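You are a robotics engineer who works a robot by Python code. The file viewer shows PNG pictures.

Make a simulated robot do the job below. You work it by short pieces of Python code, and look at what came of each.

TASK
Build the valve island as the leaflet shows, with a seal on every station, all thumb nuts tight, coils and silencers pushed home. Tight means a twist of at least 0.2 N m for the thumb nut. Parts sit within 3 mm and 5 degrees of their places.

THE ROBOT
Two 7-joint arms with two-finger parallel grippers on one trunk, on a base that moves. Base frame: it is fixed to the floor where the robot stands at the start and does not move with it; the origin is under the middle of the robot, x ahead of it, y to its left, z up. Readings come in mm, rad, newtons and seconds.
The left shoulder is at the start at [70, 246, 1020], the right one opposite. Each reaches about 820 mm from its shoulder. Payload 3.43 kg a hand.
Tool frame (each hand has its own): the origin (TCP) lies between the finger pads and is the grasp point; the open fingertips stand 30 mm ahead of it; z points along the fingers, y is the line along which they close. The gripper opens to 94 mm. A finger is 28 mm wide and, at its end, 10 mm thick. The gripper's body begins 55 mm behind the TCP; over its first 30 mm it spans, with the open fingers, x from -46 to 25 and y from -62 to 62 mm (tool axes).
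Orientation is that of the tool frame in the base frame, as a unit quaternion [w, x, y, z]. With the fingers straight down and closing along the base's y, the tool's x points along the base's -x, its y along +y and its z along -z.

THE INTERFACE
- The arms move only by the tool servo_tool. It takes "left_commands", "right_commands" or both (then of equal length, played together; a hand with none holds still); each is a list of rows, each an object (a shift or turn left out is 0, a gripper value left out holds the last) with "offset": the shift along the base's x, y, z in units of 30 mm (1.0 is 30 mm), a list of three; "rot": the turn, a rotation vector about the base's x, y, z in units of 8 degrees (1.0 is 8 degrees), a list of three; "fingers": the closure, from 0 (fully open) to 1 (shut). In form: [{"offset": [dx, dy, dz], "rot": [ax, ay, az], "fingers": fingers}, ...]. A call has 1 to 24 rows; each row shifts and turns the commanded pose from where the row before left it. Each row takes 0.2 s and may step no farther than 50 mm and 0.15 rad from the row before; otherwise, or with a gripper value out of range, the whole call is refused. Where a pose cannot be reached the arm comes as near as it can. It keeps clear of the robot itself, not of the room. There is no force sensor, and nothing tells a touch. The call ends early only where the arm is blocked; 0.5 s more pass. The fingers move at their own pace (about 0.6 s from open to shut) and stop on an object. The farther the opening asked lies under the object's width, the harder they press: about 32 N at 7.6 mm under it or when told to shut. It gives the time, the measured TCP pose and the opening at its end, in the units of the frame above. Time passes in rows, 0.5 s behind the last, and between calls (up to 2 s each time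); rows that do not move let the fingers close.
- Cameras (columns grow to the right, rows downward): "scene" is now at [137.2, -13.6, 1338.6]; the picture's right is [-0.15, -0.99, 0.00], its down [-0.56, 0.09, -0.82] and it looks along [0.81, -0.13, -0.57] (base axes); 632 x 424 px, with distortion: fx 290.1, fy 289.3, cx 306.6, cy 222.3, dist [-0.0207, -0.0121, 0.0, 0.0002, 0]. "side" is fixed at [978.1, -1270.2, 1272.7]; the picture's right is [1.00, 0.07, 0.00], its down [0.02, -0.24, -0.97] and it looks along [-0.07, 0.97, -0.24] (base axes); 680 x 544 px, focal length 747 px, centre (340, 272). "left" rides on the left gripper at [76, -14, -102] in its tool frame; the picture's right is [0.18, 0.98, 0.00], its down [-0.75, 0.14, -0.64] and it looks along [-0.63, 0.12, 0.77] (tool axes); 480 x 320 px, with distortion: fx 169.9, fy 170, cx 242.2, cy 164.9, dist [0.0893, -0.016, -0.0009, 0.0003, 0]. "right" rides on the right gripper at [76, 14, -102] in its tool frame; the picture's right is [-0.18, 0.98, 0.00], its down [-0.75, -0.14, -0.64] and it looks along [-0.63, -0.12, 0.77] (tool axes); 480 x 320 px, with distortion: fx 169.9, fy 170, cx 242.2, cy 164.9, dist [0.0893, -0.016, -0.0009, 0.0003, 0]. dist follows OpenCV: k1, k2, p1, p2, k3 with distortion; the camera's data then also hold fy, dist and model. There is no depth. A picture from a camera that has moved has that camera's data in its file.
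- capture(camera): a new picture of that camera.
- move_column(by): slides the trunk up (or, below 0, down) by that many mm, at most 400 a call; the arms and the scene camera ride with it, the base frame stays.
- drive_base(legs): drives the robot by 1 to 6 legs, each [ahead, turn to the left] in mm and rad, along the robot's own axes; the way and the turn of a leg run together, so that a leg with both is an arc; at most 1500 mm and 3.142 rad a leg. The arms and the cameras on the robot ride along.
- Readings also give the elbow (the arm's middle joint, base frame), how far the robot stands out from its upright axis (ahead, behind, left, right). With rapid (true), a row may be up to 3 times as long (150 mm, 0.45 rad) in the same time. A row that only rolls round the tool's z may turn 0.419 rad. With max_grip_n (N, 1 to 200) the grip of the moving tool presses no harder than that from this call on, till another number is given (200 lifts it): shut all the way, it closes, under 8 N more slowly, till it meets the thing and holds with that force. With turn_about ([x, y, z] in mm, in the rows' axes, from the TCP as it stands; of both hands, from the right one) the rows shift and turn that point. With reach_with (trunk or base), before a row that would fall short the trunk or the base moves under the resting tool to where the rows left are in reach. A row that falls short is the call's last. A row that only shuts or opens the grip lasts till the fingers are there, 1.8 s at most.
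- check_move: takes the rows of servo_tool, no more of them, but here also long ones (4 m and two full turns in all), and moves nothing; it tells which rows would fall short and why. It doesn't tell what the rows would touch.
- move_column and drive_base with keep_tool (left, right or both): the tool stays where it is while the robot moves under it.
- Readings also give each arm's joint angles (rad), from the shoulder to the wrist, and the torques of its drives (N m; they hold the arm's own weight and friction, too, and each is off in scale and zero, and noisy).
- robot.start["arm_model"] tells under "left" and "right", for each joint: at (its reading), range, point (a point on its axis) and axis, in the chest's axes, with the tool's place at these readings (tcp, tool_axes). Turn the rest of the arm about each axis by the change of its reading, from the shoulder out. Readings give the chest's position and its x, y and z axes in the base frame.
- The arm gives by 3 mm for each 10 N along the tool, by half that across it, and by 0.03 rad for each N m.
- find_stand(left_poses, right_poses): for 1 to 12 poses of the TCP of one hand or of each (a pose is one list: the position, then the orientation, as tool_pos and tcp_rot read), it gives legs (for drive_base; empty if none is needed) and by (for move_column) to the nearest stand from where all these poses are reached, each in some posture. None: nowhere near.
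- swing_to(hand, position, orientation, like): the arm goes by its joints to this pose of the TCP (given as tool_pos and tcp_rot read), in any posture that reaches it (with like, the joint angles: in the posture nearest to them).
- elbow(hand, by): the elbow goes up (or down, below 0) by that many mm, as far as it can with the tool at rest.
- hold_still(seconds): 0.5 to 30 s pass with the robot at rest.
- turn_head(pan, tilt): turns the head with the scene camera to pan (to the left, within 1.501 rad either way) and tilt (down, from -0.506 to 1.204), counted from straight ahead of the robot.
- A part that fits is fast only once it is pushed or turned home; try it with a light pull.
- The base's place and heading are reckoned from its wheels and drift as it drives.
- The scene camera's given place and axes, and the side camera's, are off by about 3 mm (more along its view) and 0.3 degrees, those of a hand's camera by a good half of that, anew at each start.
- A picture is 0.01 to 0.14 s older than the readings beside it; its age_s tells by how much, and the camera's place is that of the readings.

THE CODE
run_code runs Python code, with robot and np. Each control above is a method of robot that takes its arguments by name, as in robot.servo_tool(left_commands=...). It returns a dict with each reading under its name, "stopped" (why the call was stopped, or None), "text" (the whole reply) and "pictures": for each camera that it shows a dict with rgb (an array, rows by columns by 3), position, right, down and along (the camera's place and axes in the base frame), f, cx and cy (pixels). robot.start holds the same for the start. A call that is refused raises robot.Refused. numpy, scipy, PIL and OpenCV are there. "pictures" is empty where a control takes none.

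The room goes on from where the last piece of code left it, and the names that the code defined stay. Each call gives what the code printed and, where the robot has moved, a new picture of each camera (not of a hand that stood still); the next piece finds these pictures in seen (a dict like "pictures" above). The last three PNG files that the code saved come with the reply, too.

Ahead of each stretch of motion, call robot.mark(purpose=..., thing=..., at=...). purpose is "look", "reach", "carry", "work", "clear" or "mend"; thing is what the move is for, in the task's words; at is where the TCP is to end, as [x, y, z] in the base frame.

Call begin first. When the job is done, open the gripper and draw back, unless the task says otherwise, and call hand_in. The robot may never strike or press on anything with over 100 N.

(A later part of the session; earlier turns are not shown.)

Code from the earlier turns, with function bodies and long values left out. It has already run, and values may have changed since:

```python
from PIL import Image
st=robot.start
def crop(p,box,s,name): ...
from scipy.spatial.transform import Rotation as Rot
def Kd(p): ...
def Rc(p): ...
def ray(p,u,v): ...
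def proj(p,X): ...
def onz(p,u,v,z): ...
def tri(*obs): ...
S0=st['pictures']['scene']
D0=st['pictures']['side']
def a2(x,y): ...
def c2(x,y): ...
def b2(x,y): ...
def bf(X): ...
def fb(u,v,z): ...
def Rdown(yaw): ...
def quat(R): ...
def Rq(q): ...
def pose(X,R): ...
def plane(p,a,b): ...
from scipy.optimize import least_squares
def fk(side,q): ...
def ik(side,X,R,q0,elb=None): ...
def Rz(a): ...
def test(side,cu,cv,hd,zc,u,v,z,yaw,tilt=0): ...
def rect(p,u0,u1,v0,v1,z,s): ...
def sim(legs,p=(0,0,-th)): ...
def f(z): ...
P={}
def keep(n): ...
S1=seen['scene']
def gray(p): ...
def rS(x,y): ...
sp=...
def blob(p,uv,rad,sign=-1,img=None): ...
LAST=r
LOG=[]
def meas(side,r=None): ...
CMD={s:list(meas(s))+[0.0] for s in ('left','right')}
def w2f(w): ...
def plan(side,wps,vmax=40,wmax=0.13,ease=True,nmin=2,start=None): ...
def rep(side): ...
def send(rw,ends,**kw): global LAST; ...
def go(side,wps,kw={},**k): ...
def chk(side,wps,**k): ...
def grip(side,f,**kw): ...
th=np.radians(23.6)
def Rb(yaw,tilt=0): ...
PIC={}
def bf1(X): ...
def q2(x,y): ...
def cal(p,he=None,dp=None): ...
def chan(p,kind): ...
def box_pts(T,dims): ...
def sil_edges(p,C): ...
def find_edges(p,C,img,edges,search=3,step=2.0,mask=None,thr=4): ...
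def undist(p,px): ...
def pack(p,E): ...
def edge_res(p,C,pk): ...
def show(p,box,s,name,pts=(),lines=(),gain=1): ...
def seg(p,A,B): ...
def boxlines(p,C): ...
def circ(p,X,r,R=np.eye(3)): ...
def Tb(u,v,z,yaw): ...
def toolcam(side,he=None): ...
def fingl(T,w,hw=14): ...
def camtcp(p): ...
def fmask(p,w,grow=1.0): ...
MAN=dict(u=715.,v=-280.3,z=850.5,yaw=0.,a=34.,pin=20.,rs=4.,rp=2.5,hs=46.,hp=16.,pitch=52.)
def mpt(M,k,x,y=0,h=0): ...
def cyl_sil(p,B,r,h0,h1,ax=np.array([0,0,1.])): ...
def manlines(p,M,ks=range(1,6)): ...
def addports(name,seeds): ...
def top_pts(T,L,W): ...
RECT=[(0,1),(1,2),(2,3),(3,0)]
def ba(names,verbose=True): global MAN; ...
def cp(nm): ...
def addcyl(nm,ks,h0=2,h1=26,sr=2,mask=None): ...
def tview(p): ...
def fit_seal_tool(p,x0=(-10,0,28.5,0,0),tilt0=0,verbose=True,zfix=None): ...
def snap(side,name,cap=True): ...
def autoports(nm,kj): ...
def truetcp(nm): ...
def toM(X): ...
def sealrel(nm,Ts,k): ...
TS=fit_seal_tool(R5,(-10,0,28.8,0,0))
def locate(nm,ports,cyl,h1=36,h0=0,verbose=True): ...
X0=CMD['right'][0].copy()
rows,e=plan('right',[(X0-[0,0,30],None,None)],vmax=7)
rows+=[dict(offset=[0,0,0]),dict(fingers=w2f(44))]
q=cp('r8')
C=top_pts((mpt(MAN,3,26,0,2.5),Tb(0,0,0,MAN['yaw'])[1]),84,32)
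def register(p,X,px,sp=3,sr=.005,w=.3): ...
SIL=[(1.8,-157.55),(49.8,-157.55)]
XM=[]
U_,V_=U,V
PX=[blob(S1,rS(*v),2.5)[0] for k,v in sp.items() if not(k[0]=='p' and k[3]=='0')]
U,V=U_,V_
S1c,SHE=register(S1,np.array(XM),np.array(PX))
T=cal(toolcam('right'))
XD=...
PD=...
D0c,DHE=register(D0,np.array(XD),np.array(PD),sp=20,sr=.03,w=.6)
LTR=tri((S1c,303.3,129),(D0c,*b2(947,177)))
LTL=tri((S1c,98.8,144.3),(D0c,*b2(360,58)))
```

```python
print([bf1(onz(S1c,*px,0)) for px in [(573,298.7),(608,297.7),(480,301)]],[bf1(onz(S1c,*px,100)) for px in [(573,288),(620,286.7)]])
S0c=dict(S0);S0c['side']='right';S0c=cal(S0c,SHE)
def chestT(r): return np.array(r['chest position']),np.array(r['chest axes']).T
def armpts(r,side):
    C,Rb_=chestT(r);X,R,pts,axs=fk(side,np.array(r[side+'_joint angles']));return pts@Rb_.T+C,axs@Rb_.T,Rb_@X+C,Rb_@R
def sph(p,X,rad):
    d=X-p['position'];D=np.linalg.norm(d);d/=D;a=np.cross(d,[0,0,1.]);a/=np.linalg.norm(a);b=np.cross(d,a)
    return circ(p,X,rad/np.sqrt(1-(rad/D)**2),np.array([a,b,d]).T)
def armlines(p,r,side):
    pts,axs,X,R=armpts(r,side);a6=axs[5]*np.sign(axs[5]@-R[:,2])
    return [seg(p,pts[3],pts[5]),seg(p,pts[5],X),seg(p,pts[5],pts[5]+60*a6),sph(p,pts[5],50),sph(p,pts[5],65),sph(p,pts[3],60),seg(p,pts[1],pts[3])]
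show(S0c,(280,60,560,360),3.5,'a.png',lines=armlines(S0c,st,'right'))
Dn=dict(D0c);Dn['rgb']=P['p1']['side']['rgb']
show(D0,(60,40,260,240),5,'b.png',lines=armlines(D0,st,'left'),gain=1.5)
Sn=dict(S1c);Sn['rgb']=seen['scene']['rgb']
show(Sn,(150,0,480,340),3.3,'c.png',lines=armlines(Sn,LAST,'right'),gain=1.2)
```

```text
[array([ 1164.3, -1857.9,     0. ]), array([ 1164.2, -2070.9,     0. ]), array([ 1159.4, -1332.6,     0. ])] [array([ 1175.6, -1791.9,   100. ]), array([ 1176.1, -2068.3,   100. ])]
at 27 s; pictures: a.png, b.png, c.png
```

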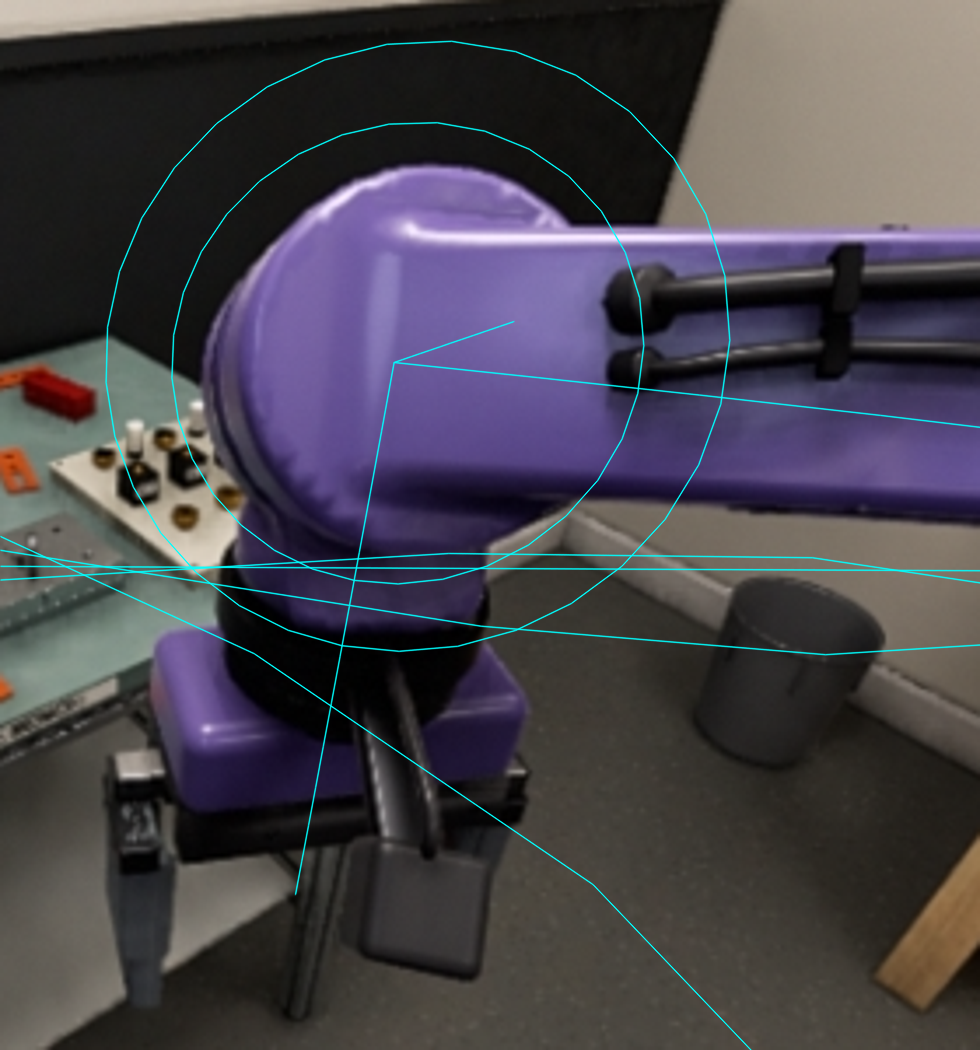

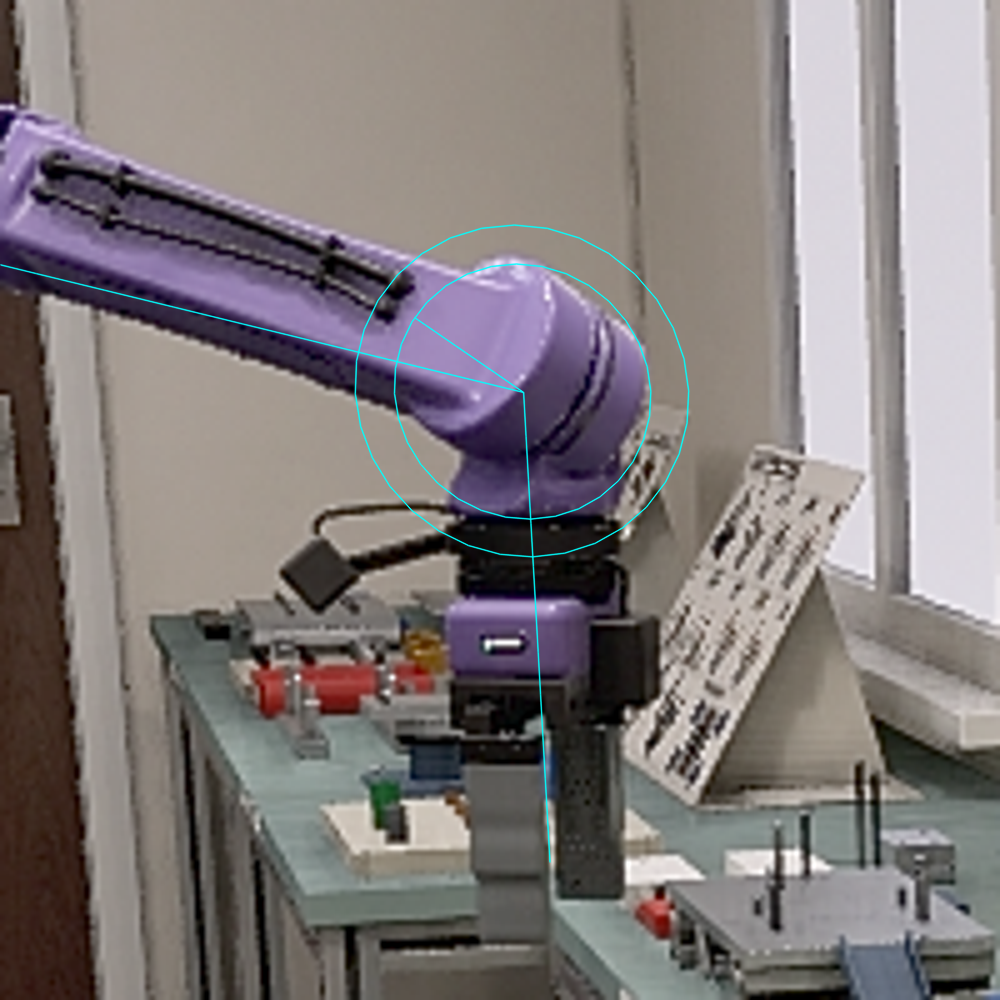

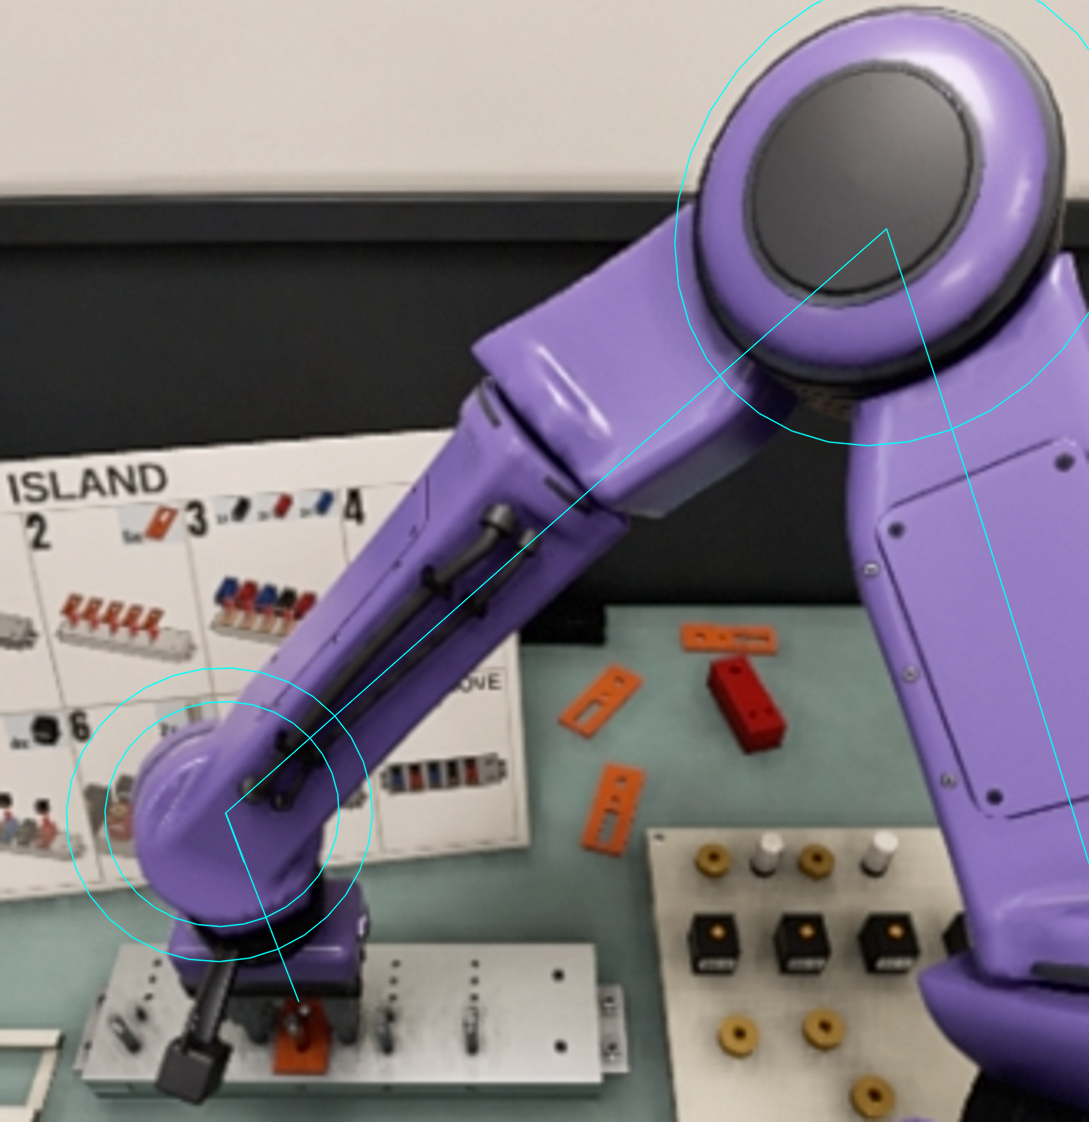

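```python
LEAF=dict(BR=(882.5,-422,820),BL=(831,-4,820),TR=(1030.6,-404.6,1085),TL=(978,12,1085))
WALL=1175
def leafpts():
    BR,BL,TR,TL=[fb(*LEAF[k]) for k in ('BR','BL','TR','TL')]
    a,b=np.meshgrid(np.linspace(0,1,85),np.linspace(0,1,60));a=a.ravel()[:,None];b=b.ravel()[:,None]
    S=(1-b)*((1-a)*BR+a*BL)+b*((1-a)*TR+a*TL)
    n=np.cross(BL-BR,[0,0,1.]);n/=np.linalg.norm(n)
    a=a*.5+.25;top=(1-a)*(.35*BR+.65*TR)+a*(.35*BL+.65*TL);bot=(1-a)*BR+a*BL+n*180
    return np.vstack([S,S+4*n,top*(1-b)+bot*b])
from scipy.spatial import cKDTree
LT=cKDTree(leafpts())
def gripperpts(w,side):
    s=1 if side=='right' else -1
    def bx(x0,x1,y0,y1,z0,z1):
        g=np.array(np.meshgrid(np.linspace(x0,x1,7),np.linspace(y0,y1,9),np.linspace(z0,z1,7))).reshape(3,-1).T;return g
    hw=max(48,w/2+16)
    return np.vstack([bx(-25,25,-hw,hw,-75,-53),bx(-46,25,-48,48,-110,-55),bx(-35,35,-35,35,-150,-110),bx(66,105,s*14-17,s*14+17,-135,-95),bx(-14,14,w/2,w/2+18,-55,0),bx(-14,14,-w/2-18,-w/2,-55,0),bx(-14,14,w/2,w/2+10,0,30),bx(-14,14,-w/2-10,-w/2,0,30)])
def clear(side,wps,verbose=True,q0=None,elb=None,**k):
    rows,e=plan(side,wps,**k);X,R,f=k.get('start') or CMD[side];X=np.array(X);C,Rc_=chestT(LAST);q=np.array(LAST[side+'_joint angles']) if q0 is None else q0;out=[]
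    for rw in rows:
        X=X+30*np.array(rw['offset']);R=Rot.from_rotvec(np.radians(8)*np.array(rw['rot'])).as_matrix()@R
        q,er=ik(side,Rc_.T@(X-C),Rc_.T@R,q,None if elb is None else elb-C[2]);pts=fk(side,q)[2]@Rc_.T+C
        G=gripperpts(94*(1-rw['fingers']) if rw['fingers']<1 else 32,side)@R.T+X
        fa=np.linspace(pts[4],pts[5],12)
        out.append([LT.query(G)[0].min(),LT.query(pts[5])[0]-50,LT.query(fa)[0].min()-42,WALL-max((G@U).max(),pts[5]@U+50),er])
    out=np.array(out)
    if verbose: print('n',len(rows),'grip/wrist/forearm-leaflet, wall:',out[:,:4].min(0).round(0),'at',out[:,:4].argmin(0),'ik err',out[:,4].max().round(1),'q',q.round(2),'elb',bf(pts[3]))
    return q
def grasp_seal(u,v,yaw,off=-10): return fb(u+off*np.cos(np.radians(yaw)),v+off*np.sin(np.radians(yaw)),0)
Ga=grasp_seal(921.3,-487.3,164)
X0=CMD['right'][0].copy()
wp=[(X0+[0,0,52],None,None),(fb(800,-400,955),Rb(80),w2f(46)),(Ga+[0,0,915],Rb(164),None),(Ga+[0,0,849],None,None)]
clear('right',wp);chk('right',wp)
```

```text
n 27 grip/wrist/forearm-leaflet, wall: [ 21.  53.  61. 142.] at [26 26 26 24] ik err 0.0 q [ 2.08  1.27  0.74  1.93 -1.15 -1.42 -1.26] elb [ 790. -770. 1159.]
27 every row is in reach
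at 27 s; pictures: scene, side
```

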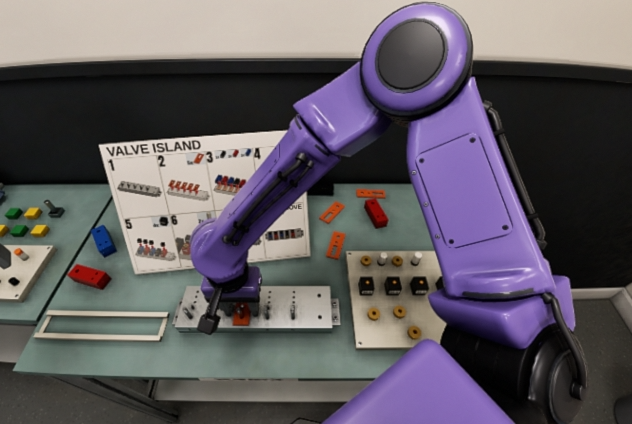

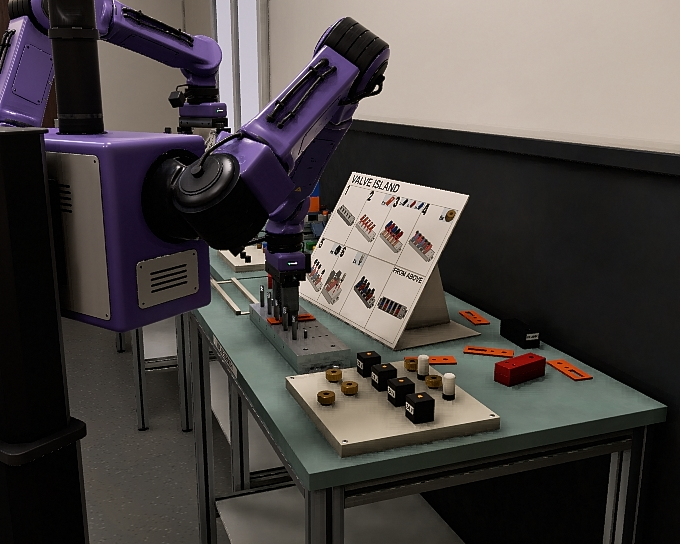

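```python
wp=[(X0+[0,0,48],None,None),(fb(800,-400,950),Rb(70),w2f(46)),(Ga+[0,0,905],Rb(148),None),(Ga+[0,0,862],Rb(164),None)]
clear('right',wp,wmax=.145)
robot.mark(purpose='reach',thing='seal',at=(Ga+[0,0,850]).tolist())
go('right',wp,wmax=.145)
def cmdcam(p,off=np.zeros(3)):
    """camera from the commanded pose"""
    T=cal(toolcam(p['side']));X,R=p['cmd'];q=dict(p);q['position']=X+off+R@T['position'];q['right'],q['down'],q['along']=Rc(T)@R.T;return q
def fit_flat(q,u,v,yaw,z0=821.3,freez=True,box=None):
    x=np.array([u,v,z0,yaw],float);m=fmask(q,q['w'],1)
    for sr in (5,2.5,1.5):
        C=top_pts(Tb(*x),84,32);E=find_edges(q,C,chan(q,'orange'),RECT,sr,mask=m);pk=pack(q,E)
        s=least_squares(lambda x:np.r_[edge_res(q,top_pts(Tb(*x),84,32),pk),(x[2]-z0)*(.05 if freez else 20)],x,loss='soft_l1',f_scale=.3);x=s.x
    print('seal',x,'rms',np.std(s.fun).round(2),len(E));C=top_pts(Tb(*x),84,32)
    show(q,box or (160,40,320,200),6,'a.png',[e[2] for e in E],[seg(q,C[i],C[j]) for i,j in RECT],1.5);return x
p=snap('right','r9');xa=fit_flat(cmdcam(p),921.3,-487.3,164)
```

```text
n 23 grip/wrist/forearm-leaflet, wall: [ 24.  58.  66. 142.] at [22 22 22 22] ik err 0.0 q [ 2.14  1.27  0.71  1.94 -1.11 -1.45 -1.25] elb [ 787. -772. 1164.]
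right t 32.2 uvz [ 930.7 -488.9  863.2] err [-0.2  1.2  1.2] rot err [-0.13  0.22 -0.15] w 46.1 q [ 2.13  1.27  0.71  1.94 -1.12 -1.45 -1.25] elb [ 787. -771. 1165.] stop None
seal [ 922.626 -486.952  820.616  163.351] rms 0.09 98
at 32 s; pictures: scene, right, side, a.png
```

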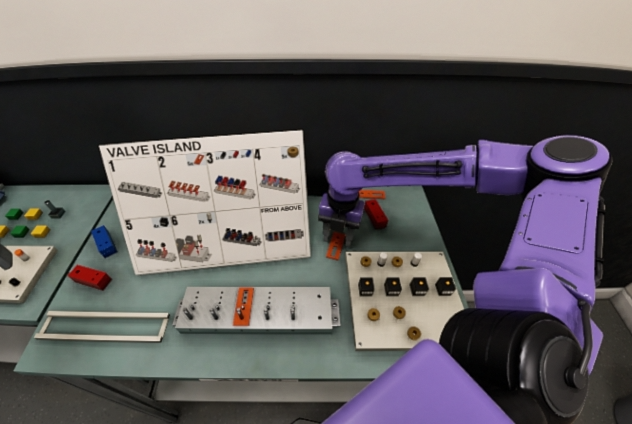

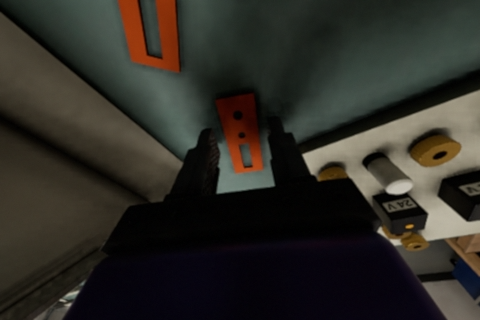

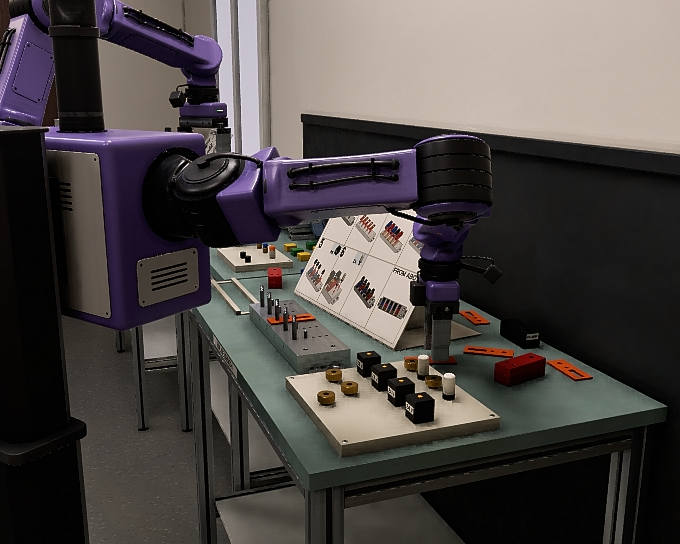

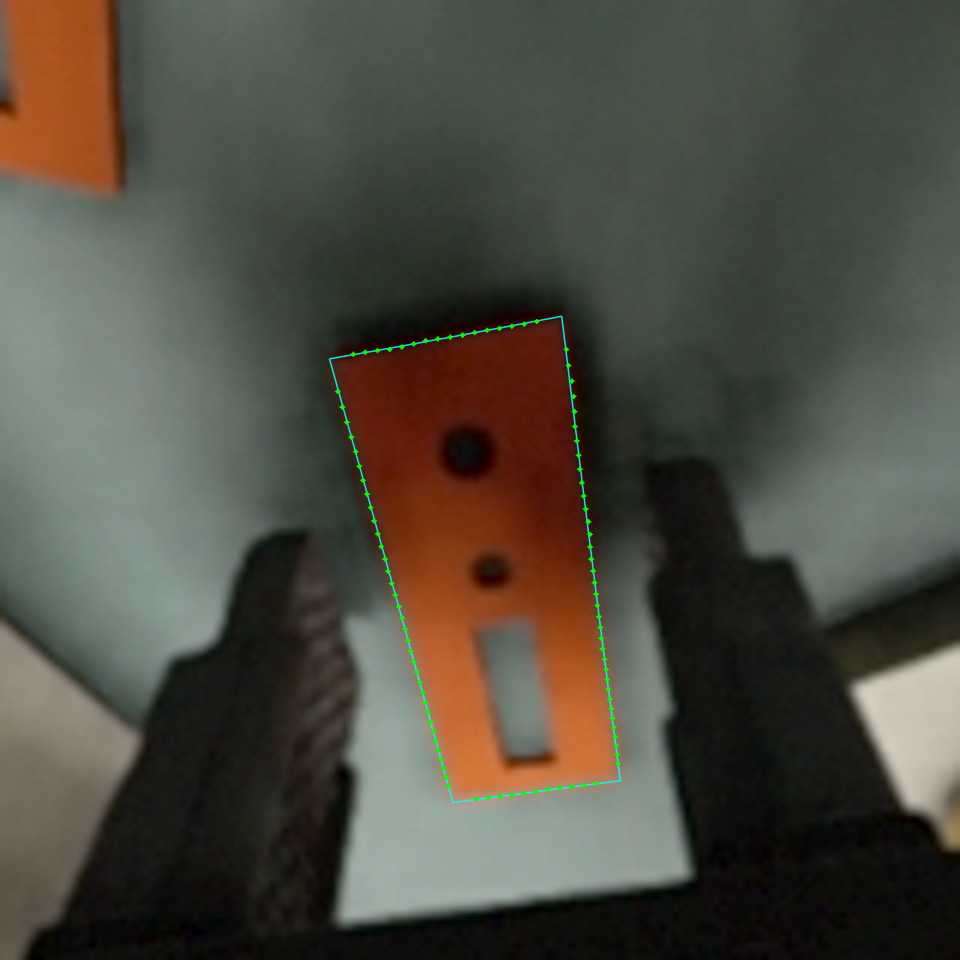

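```python
def take_seal(x,off=-9.1):
    G=grasp_seal(x[0],x[1],x[3],off)+[0,0,x[2]+28.8-0.9]
    rows,e=plan('right',[(G,Rb(x[3]),None)],vmax=8,nmin=2)
    rows+=[dict(offset=[0,0,0]),dict(fingers=1.0)];e[2]=1.0
    send({'right':rows},{'right':e},max_grip_n=15)
take_seal(xa)
p=snap('right','r10');TS=fit_seal_tool(p,(-9,0,28.8,0,0))
```

```text
right t 34.7 uvz [ 930.9 -489.2  848.8] err [-0.4  0.4  0.3] rot err [ 0.    0.   -0.07] w 31.7 q [ 2.1   1.25  0.7   1.93 -1.14 -1.4  -1.25] elb [ 791. -766. 1165.] stop None
seal in tool [-9.372  0.201 29.044 -0.004 -0.063] rms 0.33 holes res [ 0.326 -0.01  -0.822  0.868]
at 35 s; pictures: scene, right, side, a.png
```

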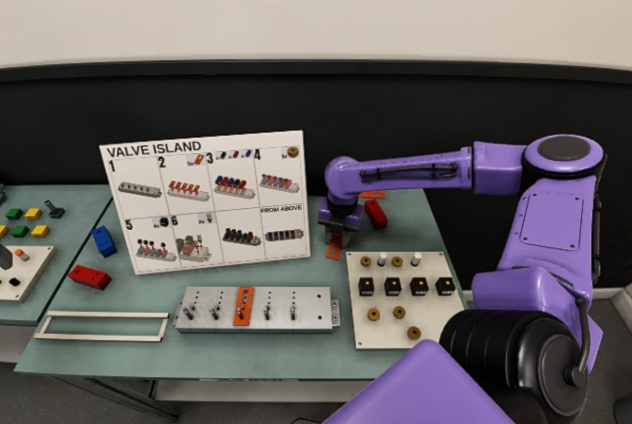

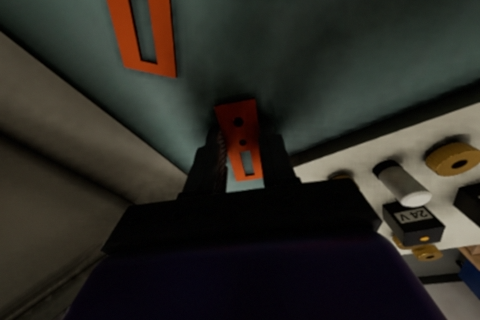

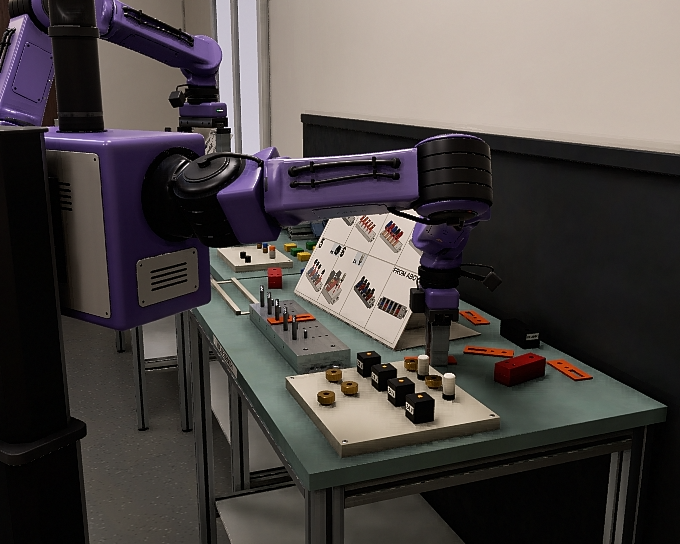

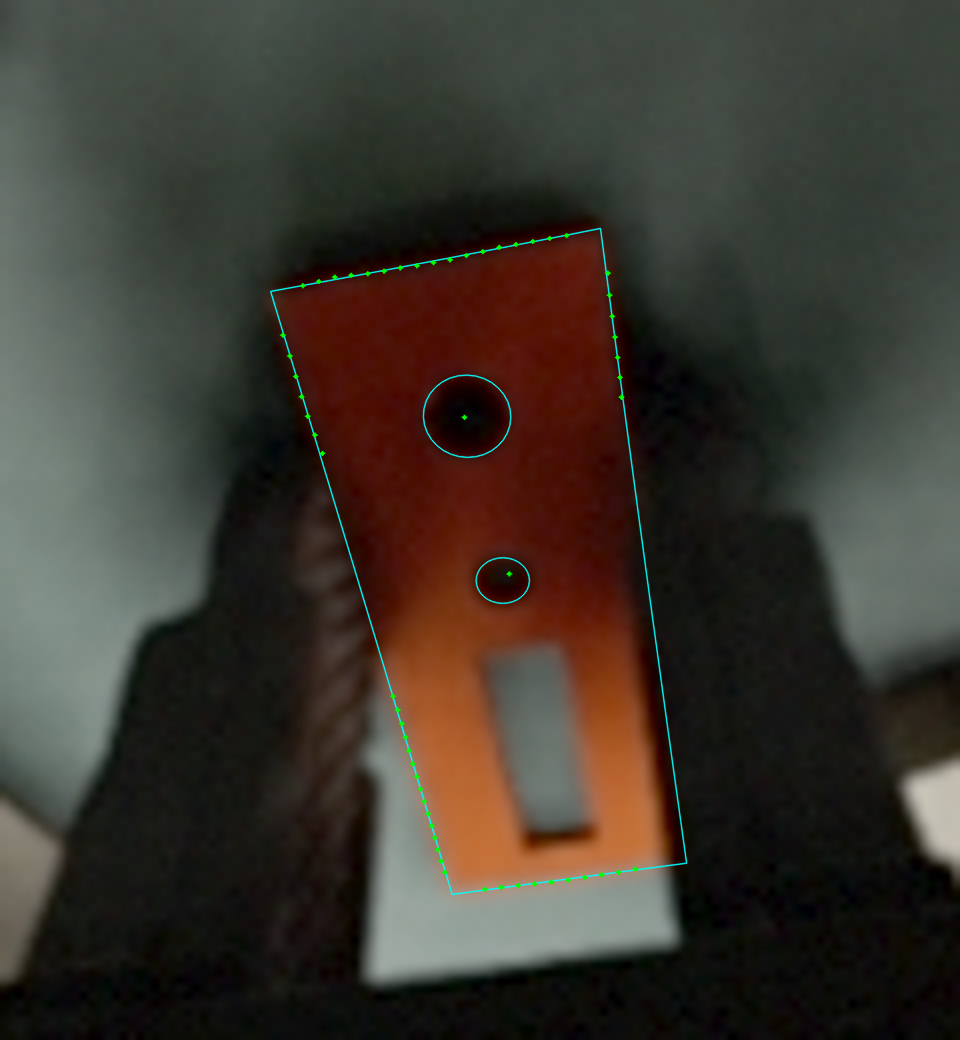

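```python
OFF=fb(.2,.2,0)
def seal_target(k,TS,z=927):
    R=Rb(MAN['yaw']);h=R@(TS[0]+TS[1]@[-26,0,0]);X=mpt(MAN,k,0)-h-OFF;X[2]=z;return X,R
X0=CMD['right'][0].copy();T1,RT=seal_target(2,TS)
wp=[(X0+[0,0,25],None,None),(X0+fb(-5,-3,85),Rb(146),None),(fb(800,-380,955),Rb(70),None),(T1+[0,0,8],Rb(5),None),(T1,RT,None)]
clear('right',wp,wmax=.145)
robot.mark(purpose='carry',thing='seal',at=(T1-[0,0,46]).tolist())
go('right',wp,wmax=.145)
p=snap('right','r11');pp=locate('r11',[(1,j) for j in range(3)]+[(k,j) for k in (4,5) for j in range(3)],(1,4,5));h,pn=sealrel('r11',TS,2)
q=cp('r11');show(q,(40,0,400,220),4,'b.png',pp,lines=manlines(q,MAN),gain=1.4)
def showseal(p,TS,name='a.png'):
    T=tview(p);X,R=TS;C=top_pts(TS,84,32)
    show(T,(180,70,300,200),7,name,[],[seg(T,C[i],C[j]) for i,j in RECT]+[circ(T,X+R@np.array([xx,0,0]),rr,R) for xx,rr in ((-26,4.5),(-6,3))],1.5)
showseal(p,TS)
```

```text
n 22 grip/wrist/forearm-leaflet, wall: [ 25.  60.  68. 142.] at [0 0 0 0] ik err 0.0 q [ 2.37  0.12  0.72  1.88 -0.51 -0.99  1.94] elb [ 739. -494. 1323.]
right t 39.7 uvz [ 730.6 -227.8  927.6] err [-0.1  1.2  0.6] rot err [ 0.05 -0.22  0.14] w 0.0 q [ 2.37  0.13  0.74  1.89 -0.52 -1.    1.96] elb [ 740. -495. 1318.] stop None
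r11 dp [-0.143  0.448  0.358] [-0.009  0.015  0.018] rms 0.37 true-cmd [ 0.4  0.6 -0.1]
hole [ 0.317  0.433 48.99 ] pin [ 0.317  0.45  49.073] yaw 0.05 tilt [0.24 0.01]
at 40 s; pictures: scene, right, side, b.png, a.png
```

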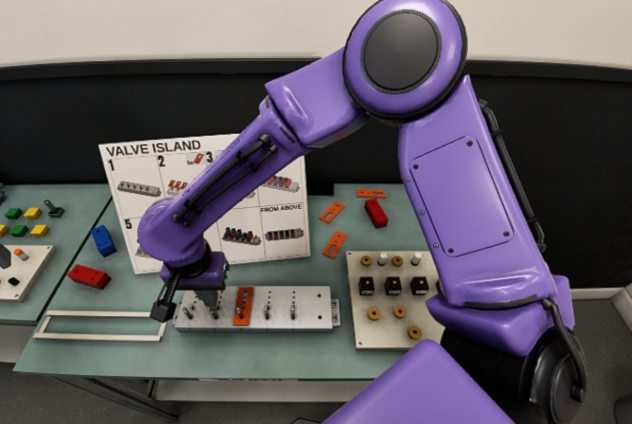

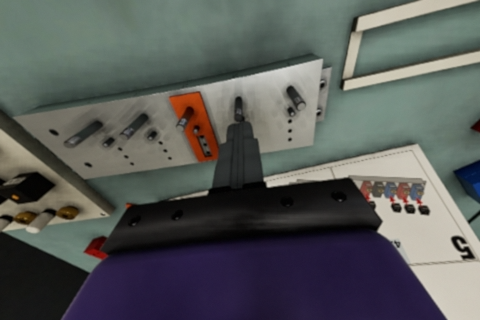

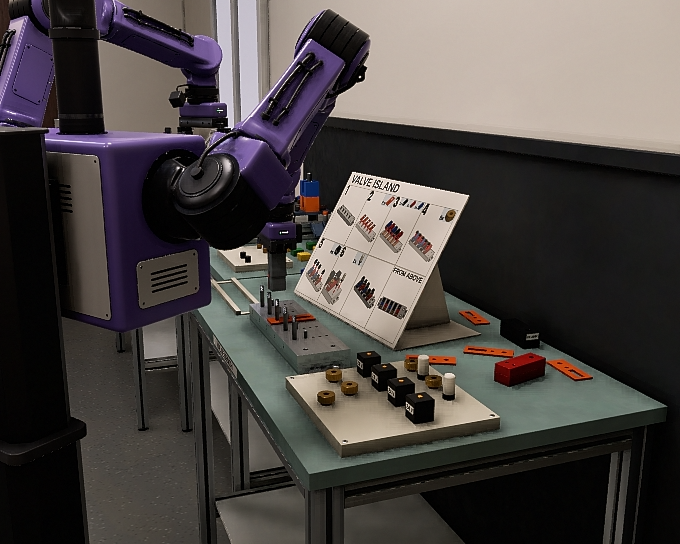

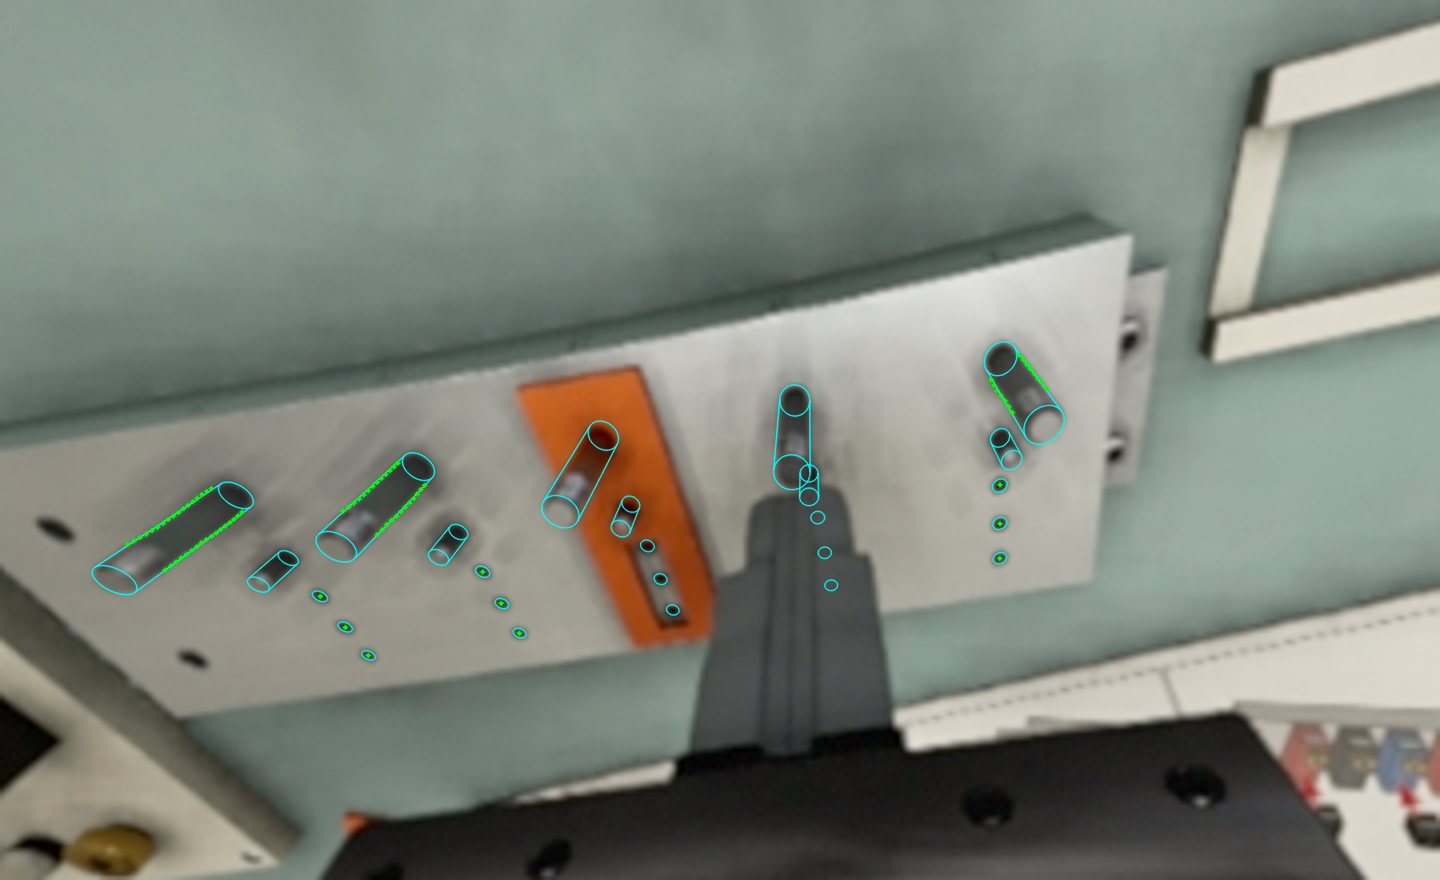

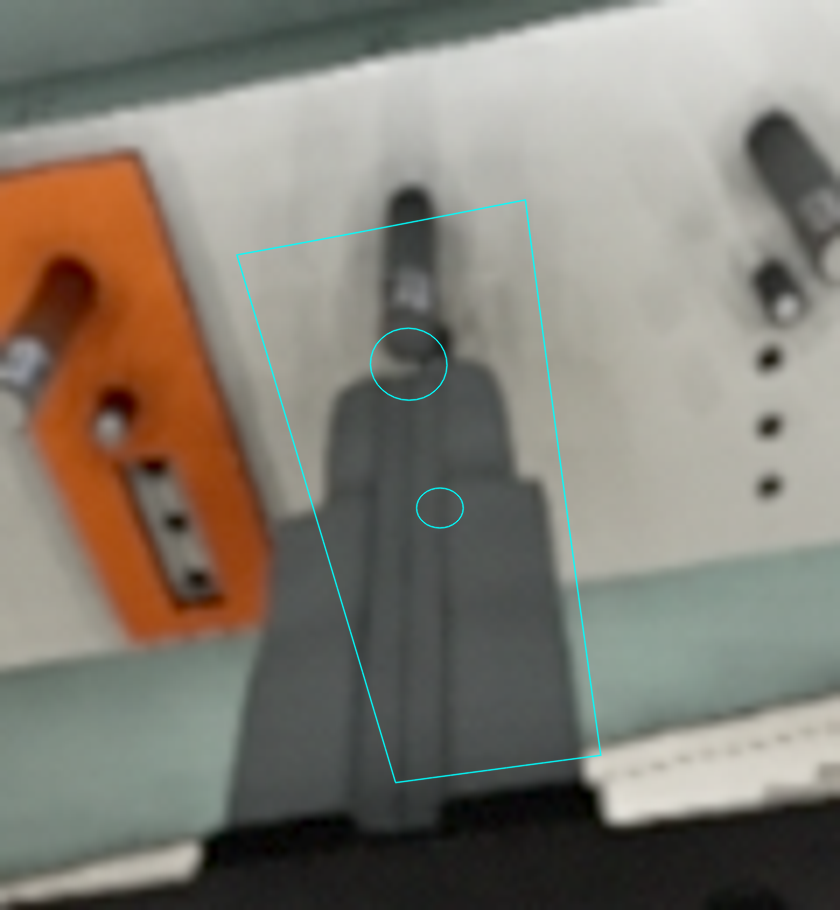

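```python
def scene():
    q=dict(seen['scene']);q['side']='right';return cal(q,SHE)
Sn=dict(S1c);Sn['rgb']=seen['scene']['rgb'];Sn['w']=0
def fit_flat(q,u,v,yaw,z0=821.3,freez=True,box=None,hand=True,srs=(5,2.5,1.5),s_=6):
    x=np.array([u,v,z0,yaw],float);m=fmask(q,q['w'],1) if hand else None
    for sr in srs:
        C=top_pts(Tb(*x),84,32);E=find_edges(q,C,chan(q,'orange'),RECT,sr,mask=m,step=2 if hand else 1);pk=pack(q,E)
        s=least_squares(lambda x:np.r_[edge_res(q,top_pts(Tb(*x),84,32),pk),(x[2]-z0)*(.05 if freez else 20)],x,loss='soft_l1',f_scale=.3);x=s.x
    print('seal',x,'rms',np.std(s.fun).round(2),len(E));C=top_pts(Tb(*x),84,32)
    show(q,box or (160,40,320,200),s_,'a.png',[e[2] for e in E],[seg(q,C[i],C[j]) for i,j in RECT],1.5);return x
fit_flat(S1c,921,-487,164,freez=False,hand=False,box=(300,180,400,280))
xa=fit_flat(Sn,921,-487,157,freez=False,hand=False,box=(300,180,400,280),s_=9)
d=np.abs(seen['side']['rgb'].astype(int)-P['p1']['side']['rgb']).sum(2).clip(0,255).astype(np.uint8)
crop(d,(280,150,680,450),3,'b.png')
show(PIC['r11'],(200,100,290,200),10,'c.png',lines=fingl(cal(toolcam('right')),0),gain=1.8)
```

```text
seal [ 919.961 -486.324  821.3    163.018] rms 0.16 57
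seal [ 922.077 -483.763  821.3    152.208] rms 0.12 55
at 40 s; pictures: a.png, b.png, c.png
```

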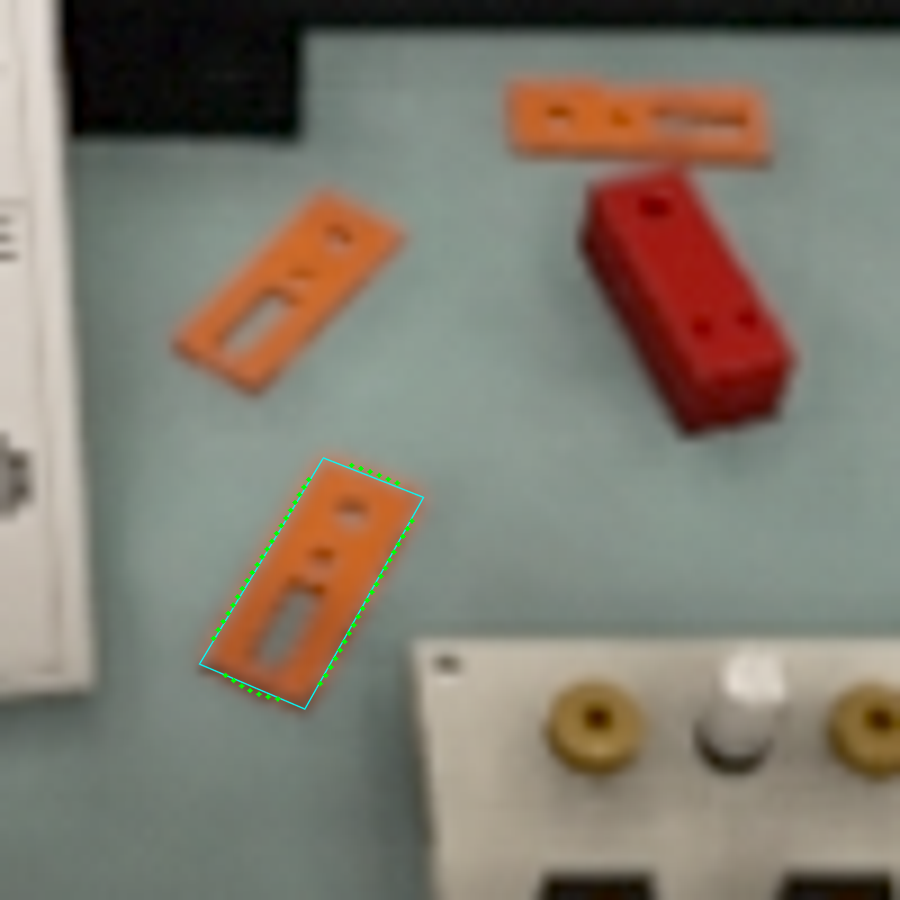

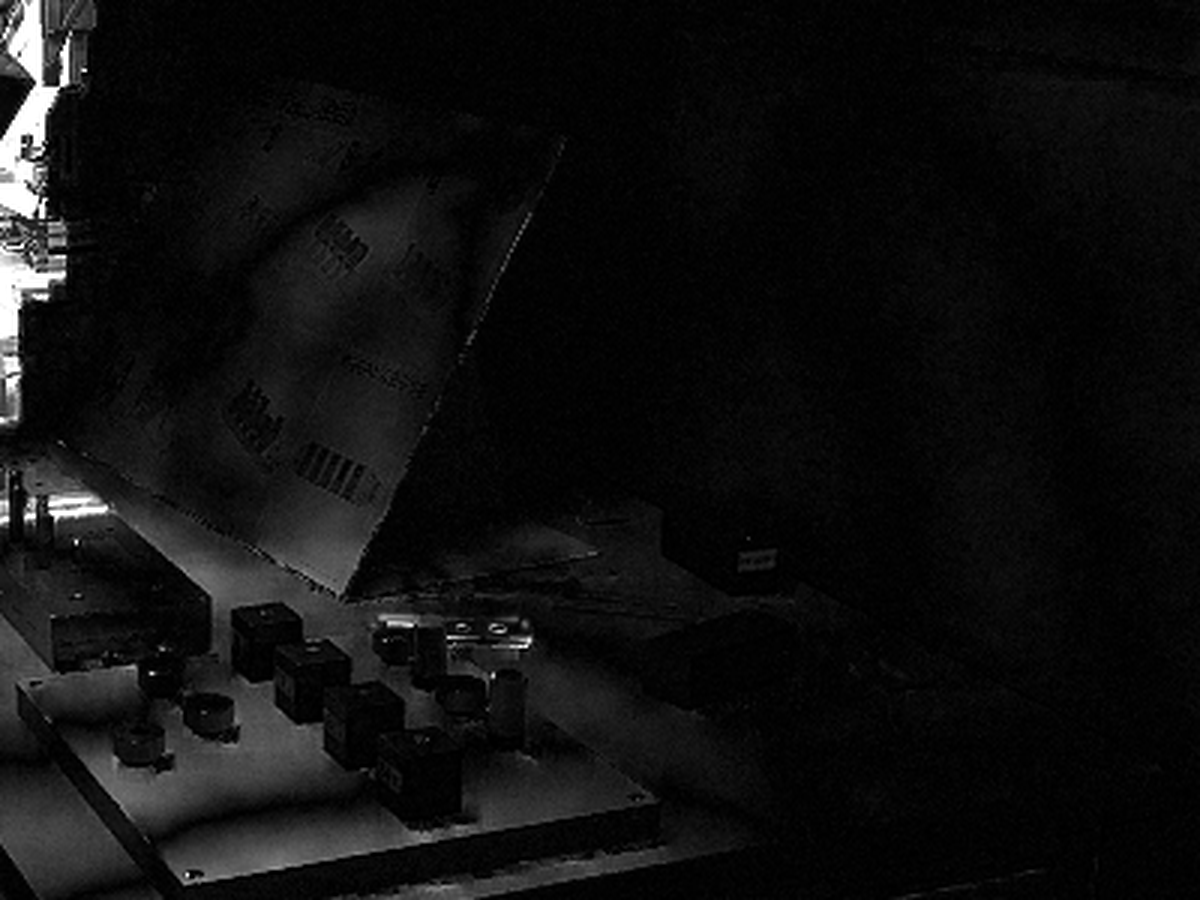

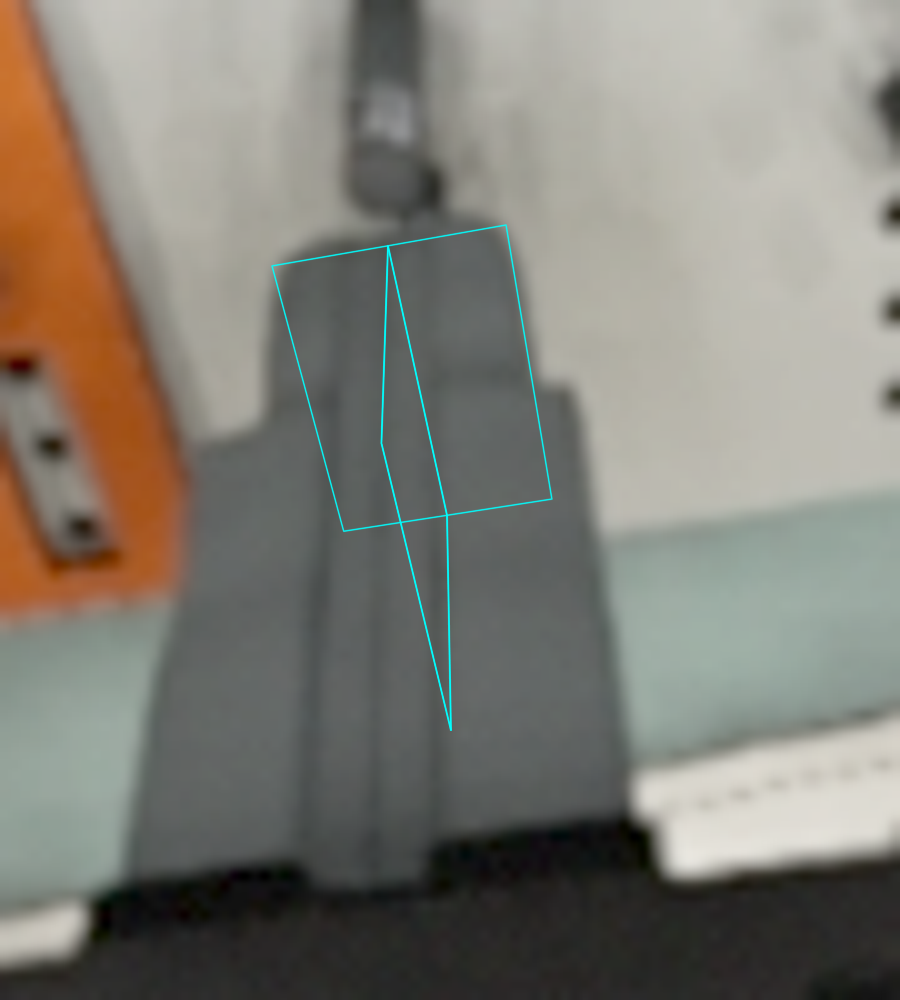

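```python
Ga=grasp_seal(xa[0]+2,xa[1]-.5,xa[3],-9)
X0=CMD['right'][0].copy()
wp=[(X0+fb(10,-20,12),Rb(8),None),(fb(800,-400,950),Rb(70),w2f(44)),(Ga+[0,0,905],Rb(138),None),(Ga+[0,0,861],Rb(xa[3]),None)]
clear('right',wp,wmax=.145)
robot.mark(purpose='mend',thing='seal',at=(Ga+[0,0,850]).tolist())
go('right',wp,wmax=.145);print(LAST['right_joint torques'])
p=snap('right','r12');xa=fit_flat(cmdcam(p),xa[0]+2,xa[1],xa[3])
```

```text
n 20 grip/wrist/forearm-leaflet, wall: [ 17.  55.  63. 149.] at [19 19 19 19] ik err 0.0 q [ 2.19  1.25  0.65  1.94 -1.1  -1.42 -1.06] elb [ 788. -767. 1171.]
right t 44.3 uvz [ 931.6 -489.1  861.8] err [-0.4 -0.6  0.8] rot err [0.24 0.22 0.29] w 44.2 q [ 2.2   1.25  0.64  1.94 -1.1  -1.42 -1.07] elb [ 790. -768. 1171.] stop None
[9.85, -5.82, 8.04, -0.79, 0.03, -0.18, 0.02]
seal [ 923.986 -484.468  820.097  152.055] rms 0.11 98
at 44 s; pictures: scene, right, side, a.png
```

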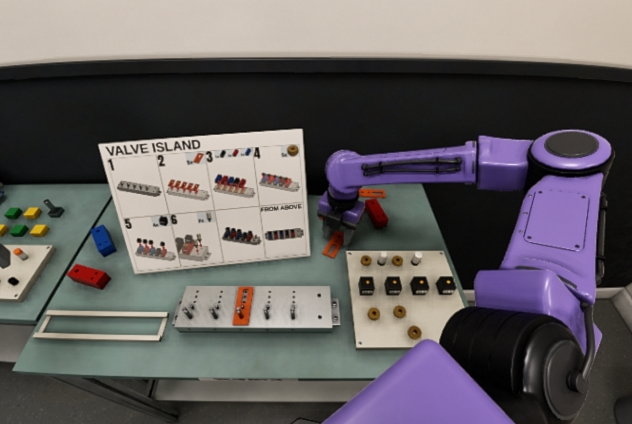

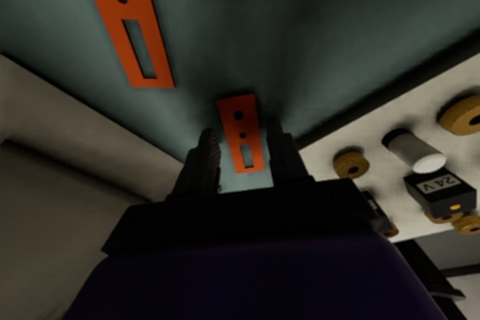

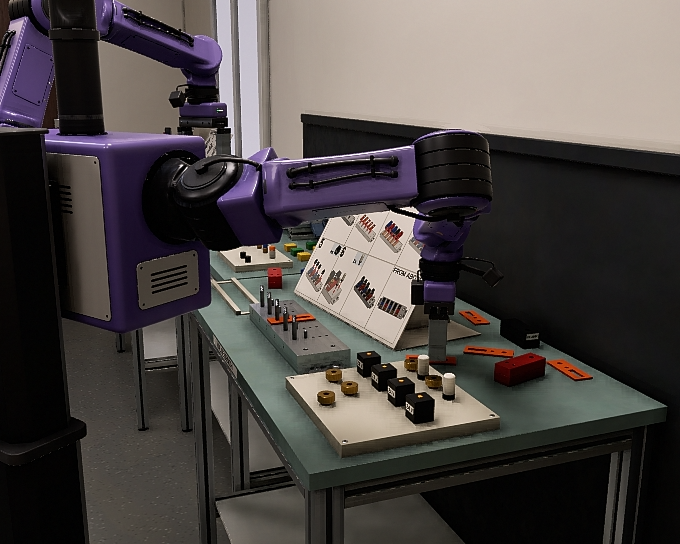

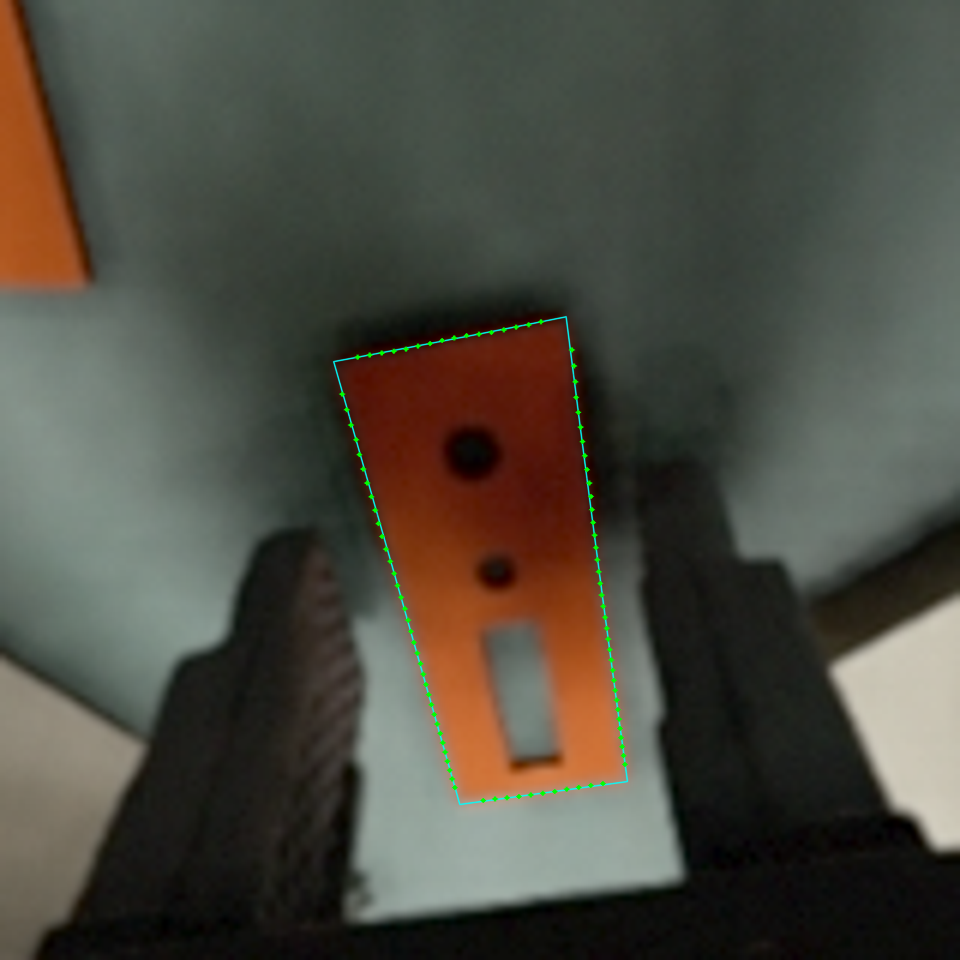

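```python
def take_seal(x,off=-9.1,over=4.0,F=15):
    G=grasp_seal(x[0],x[1],x[3],off)+[0,0,x[2]+28.8-over]
    rows,e=plan('right',[(G+[0,0,over+4],Rb(x[3]),w2f(38)),(G,None,None)],vmax=6,nmin=2)
    rows+=[dict(offset=[0,0,0]),dict(fingers=1.0)];e[2]=1.0
    send({'right':rows},{'right':e},max_grip_n=F);print(LAST['right_joint torques'])
take_seal(xa)
p=snap('right','r13');TS=fit_seal_tool(p,(-9,0,28,0,0))
print([l['right_joint torques'] for l in LOG[-5:-3]])
```

```text
right t 46.3 uvz [ 931.5 -490.   850.1] err [-0.5 -1.3  5.2] rot err [0.   0.   0.33] w 31.9 q [ 2.17  1.23  0.63  1.92 -1.12 -1.37 -1.08] elb [ 792. -762. 1171.] stop None
[8.23, -4.6, 5.71, -0.83, -0.28, 0.25, 0.0]
seal in tool [-9.373  0.218 29.003 -0.046  0.01 ] rms 0.25 holes res [ 0.202 -0.104 -0.397  0.766]
[[9.65, -4.38, 7.73, -0.45, -0.1, -0.01, -0.09], [8.81, -4.84, 7.03, -0.38, 0.06, 0.02, -0.08]]
at 46 s; pictures: scene, right, side, a.png
```

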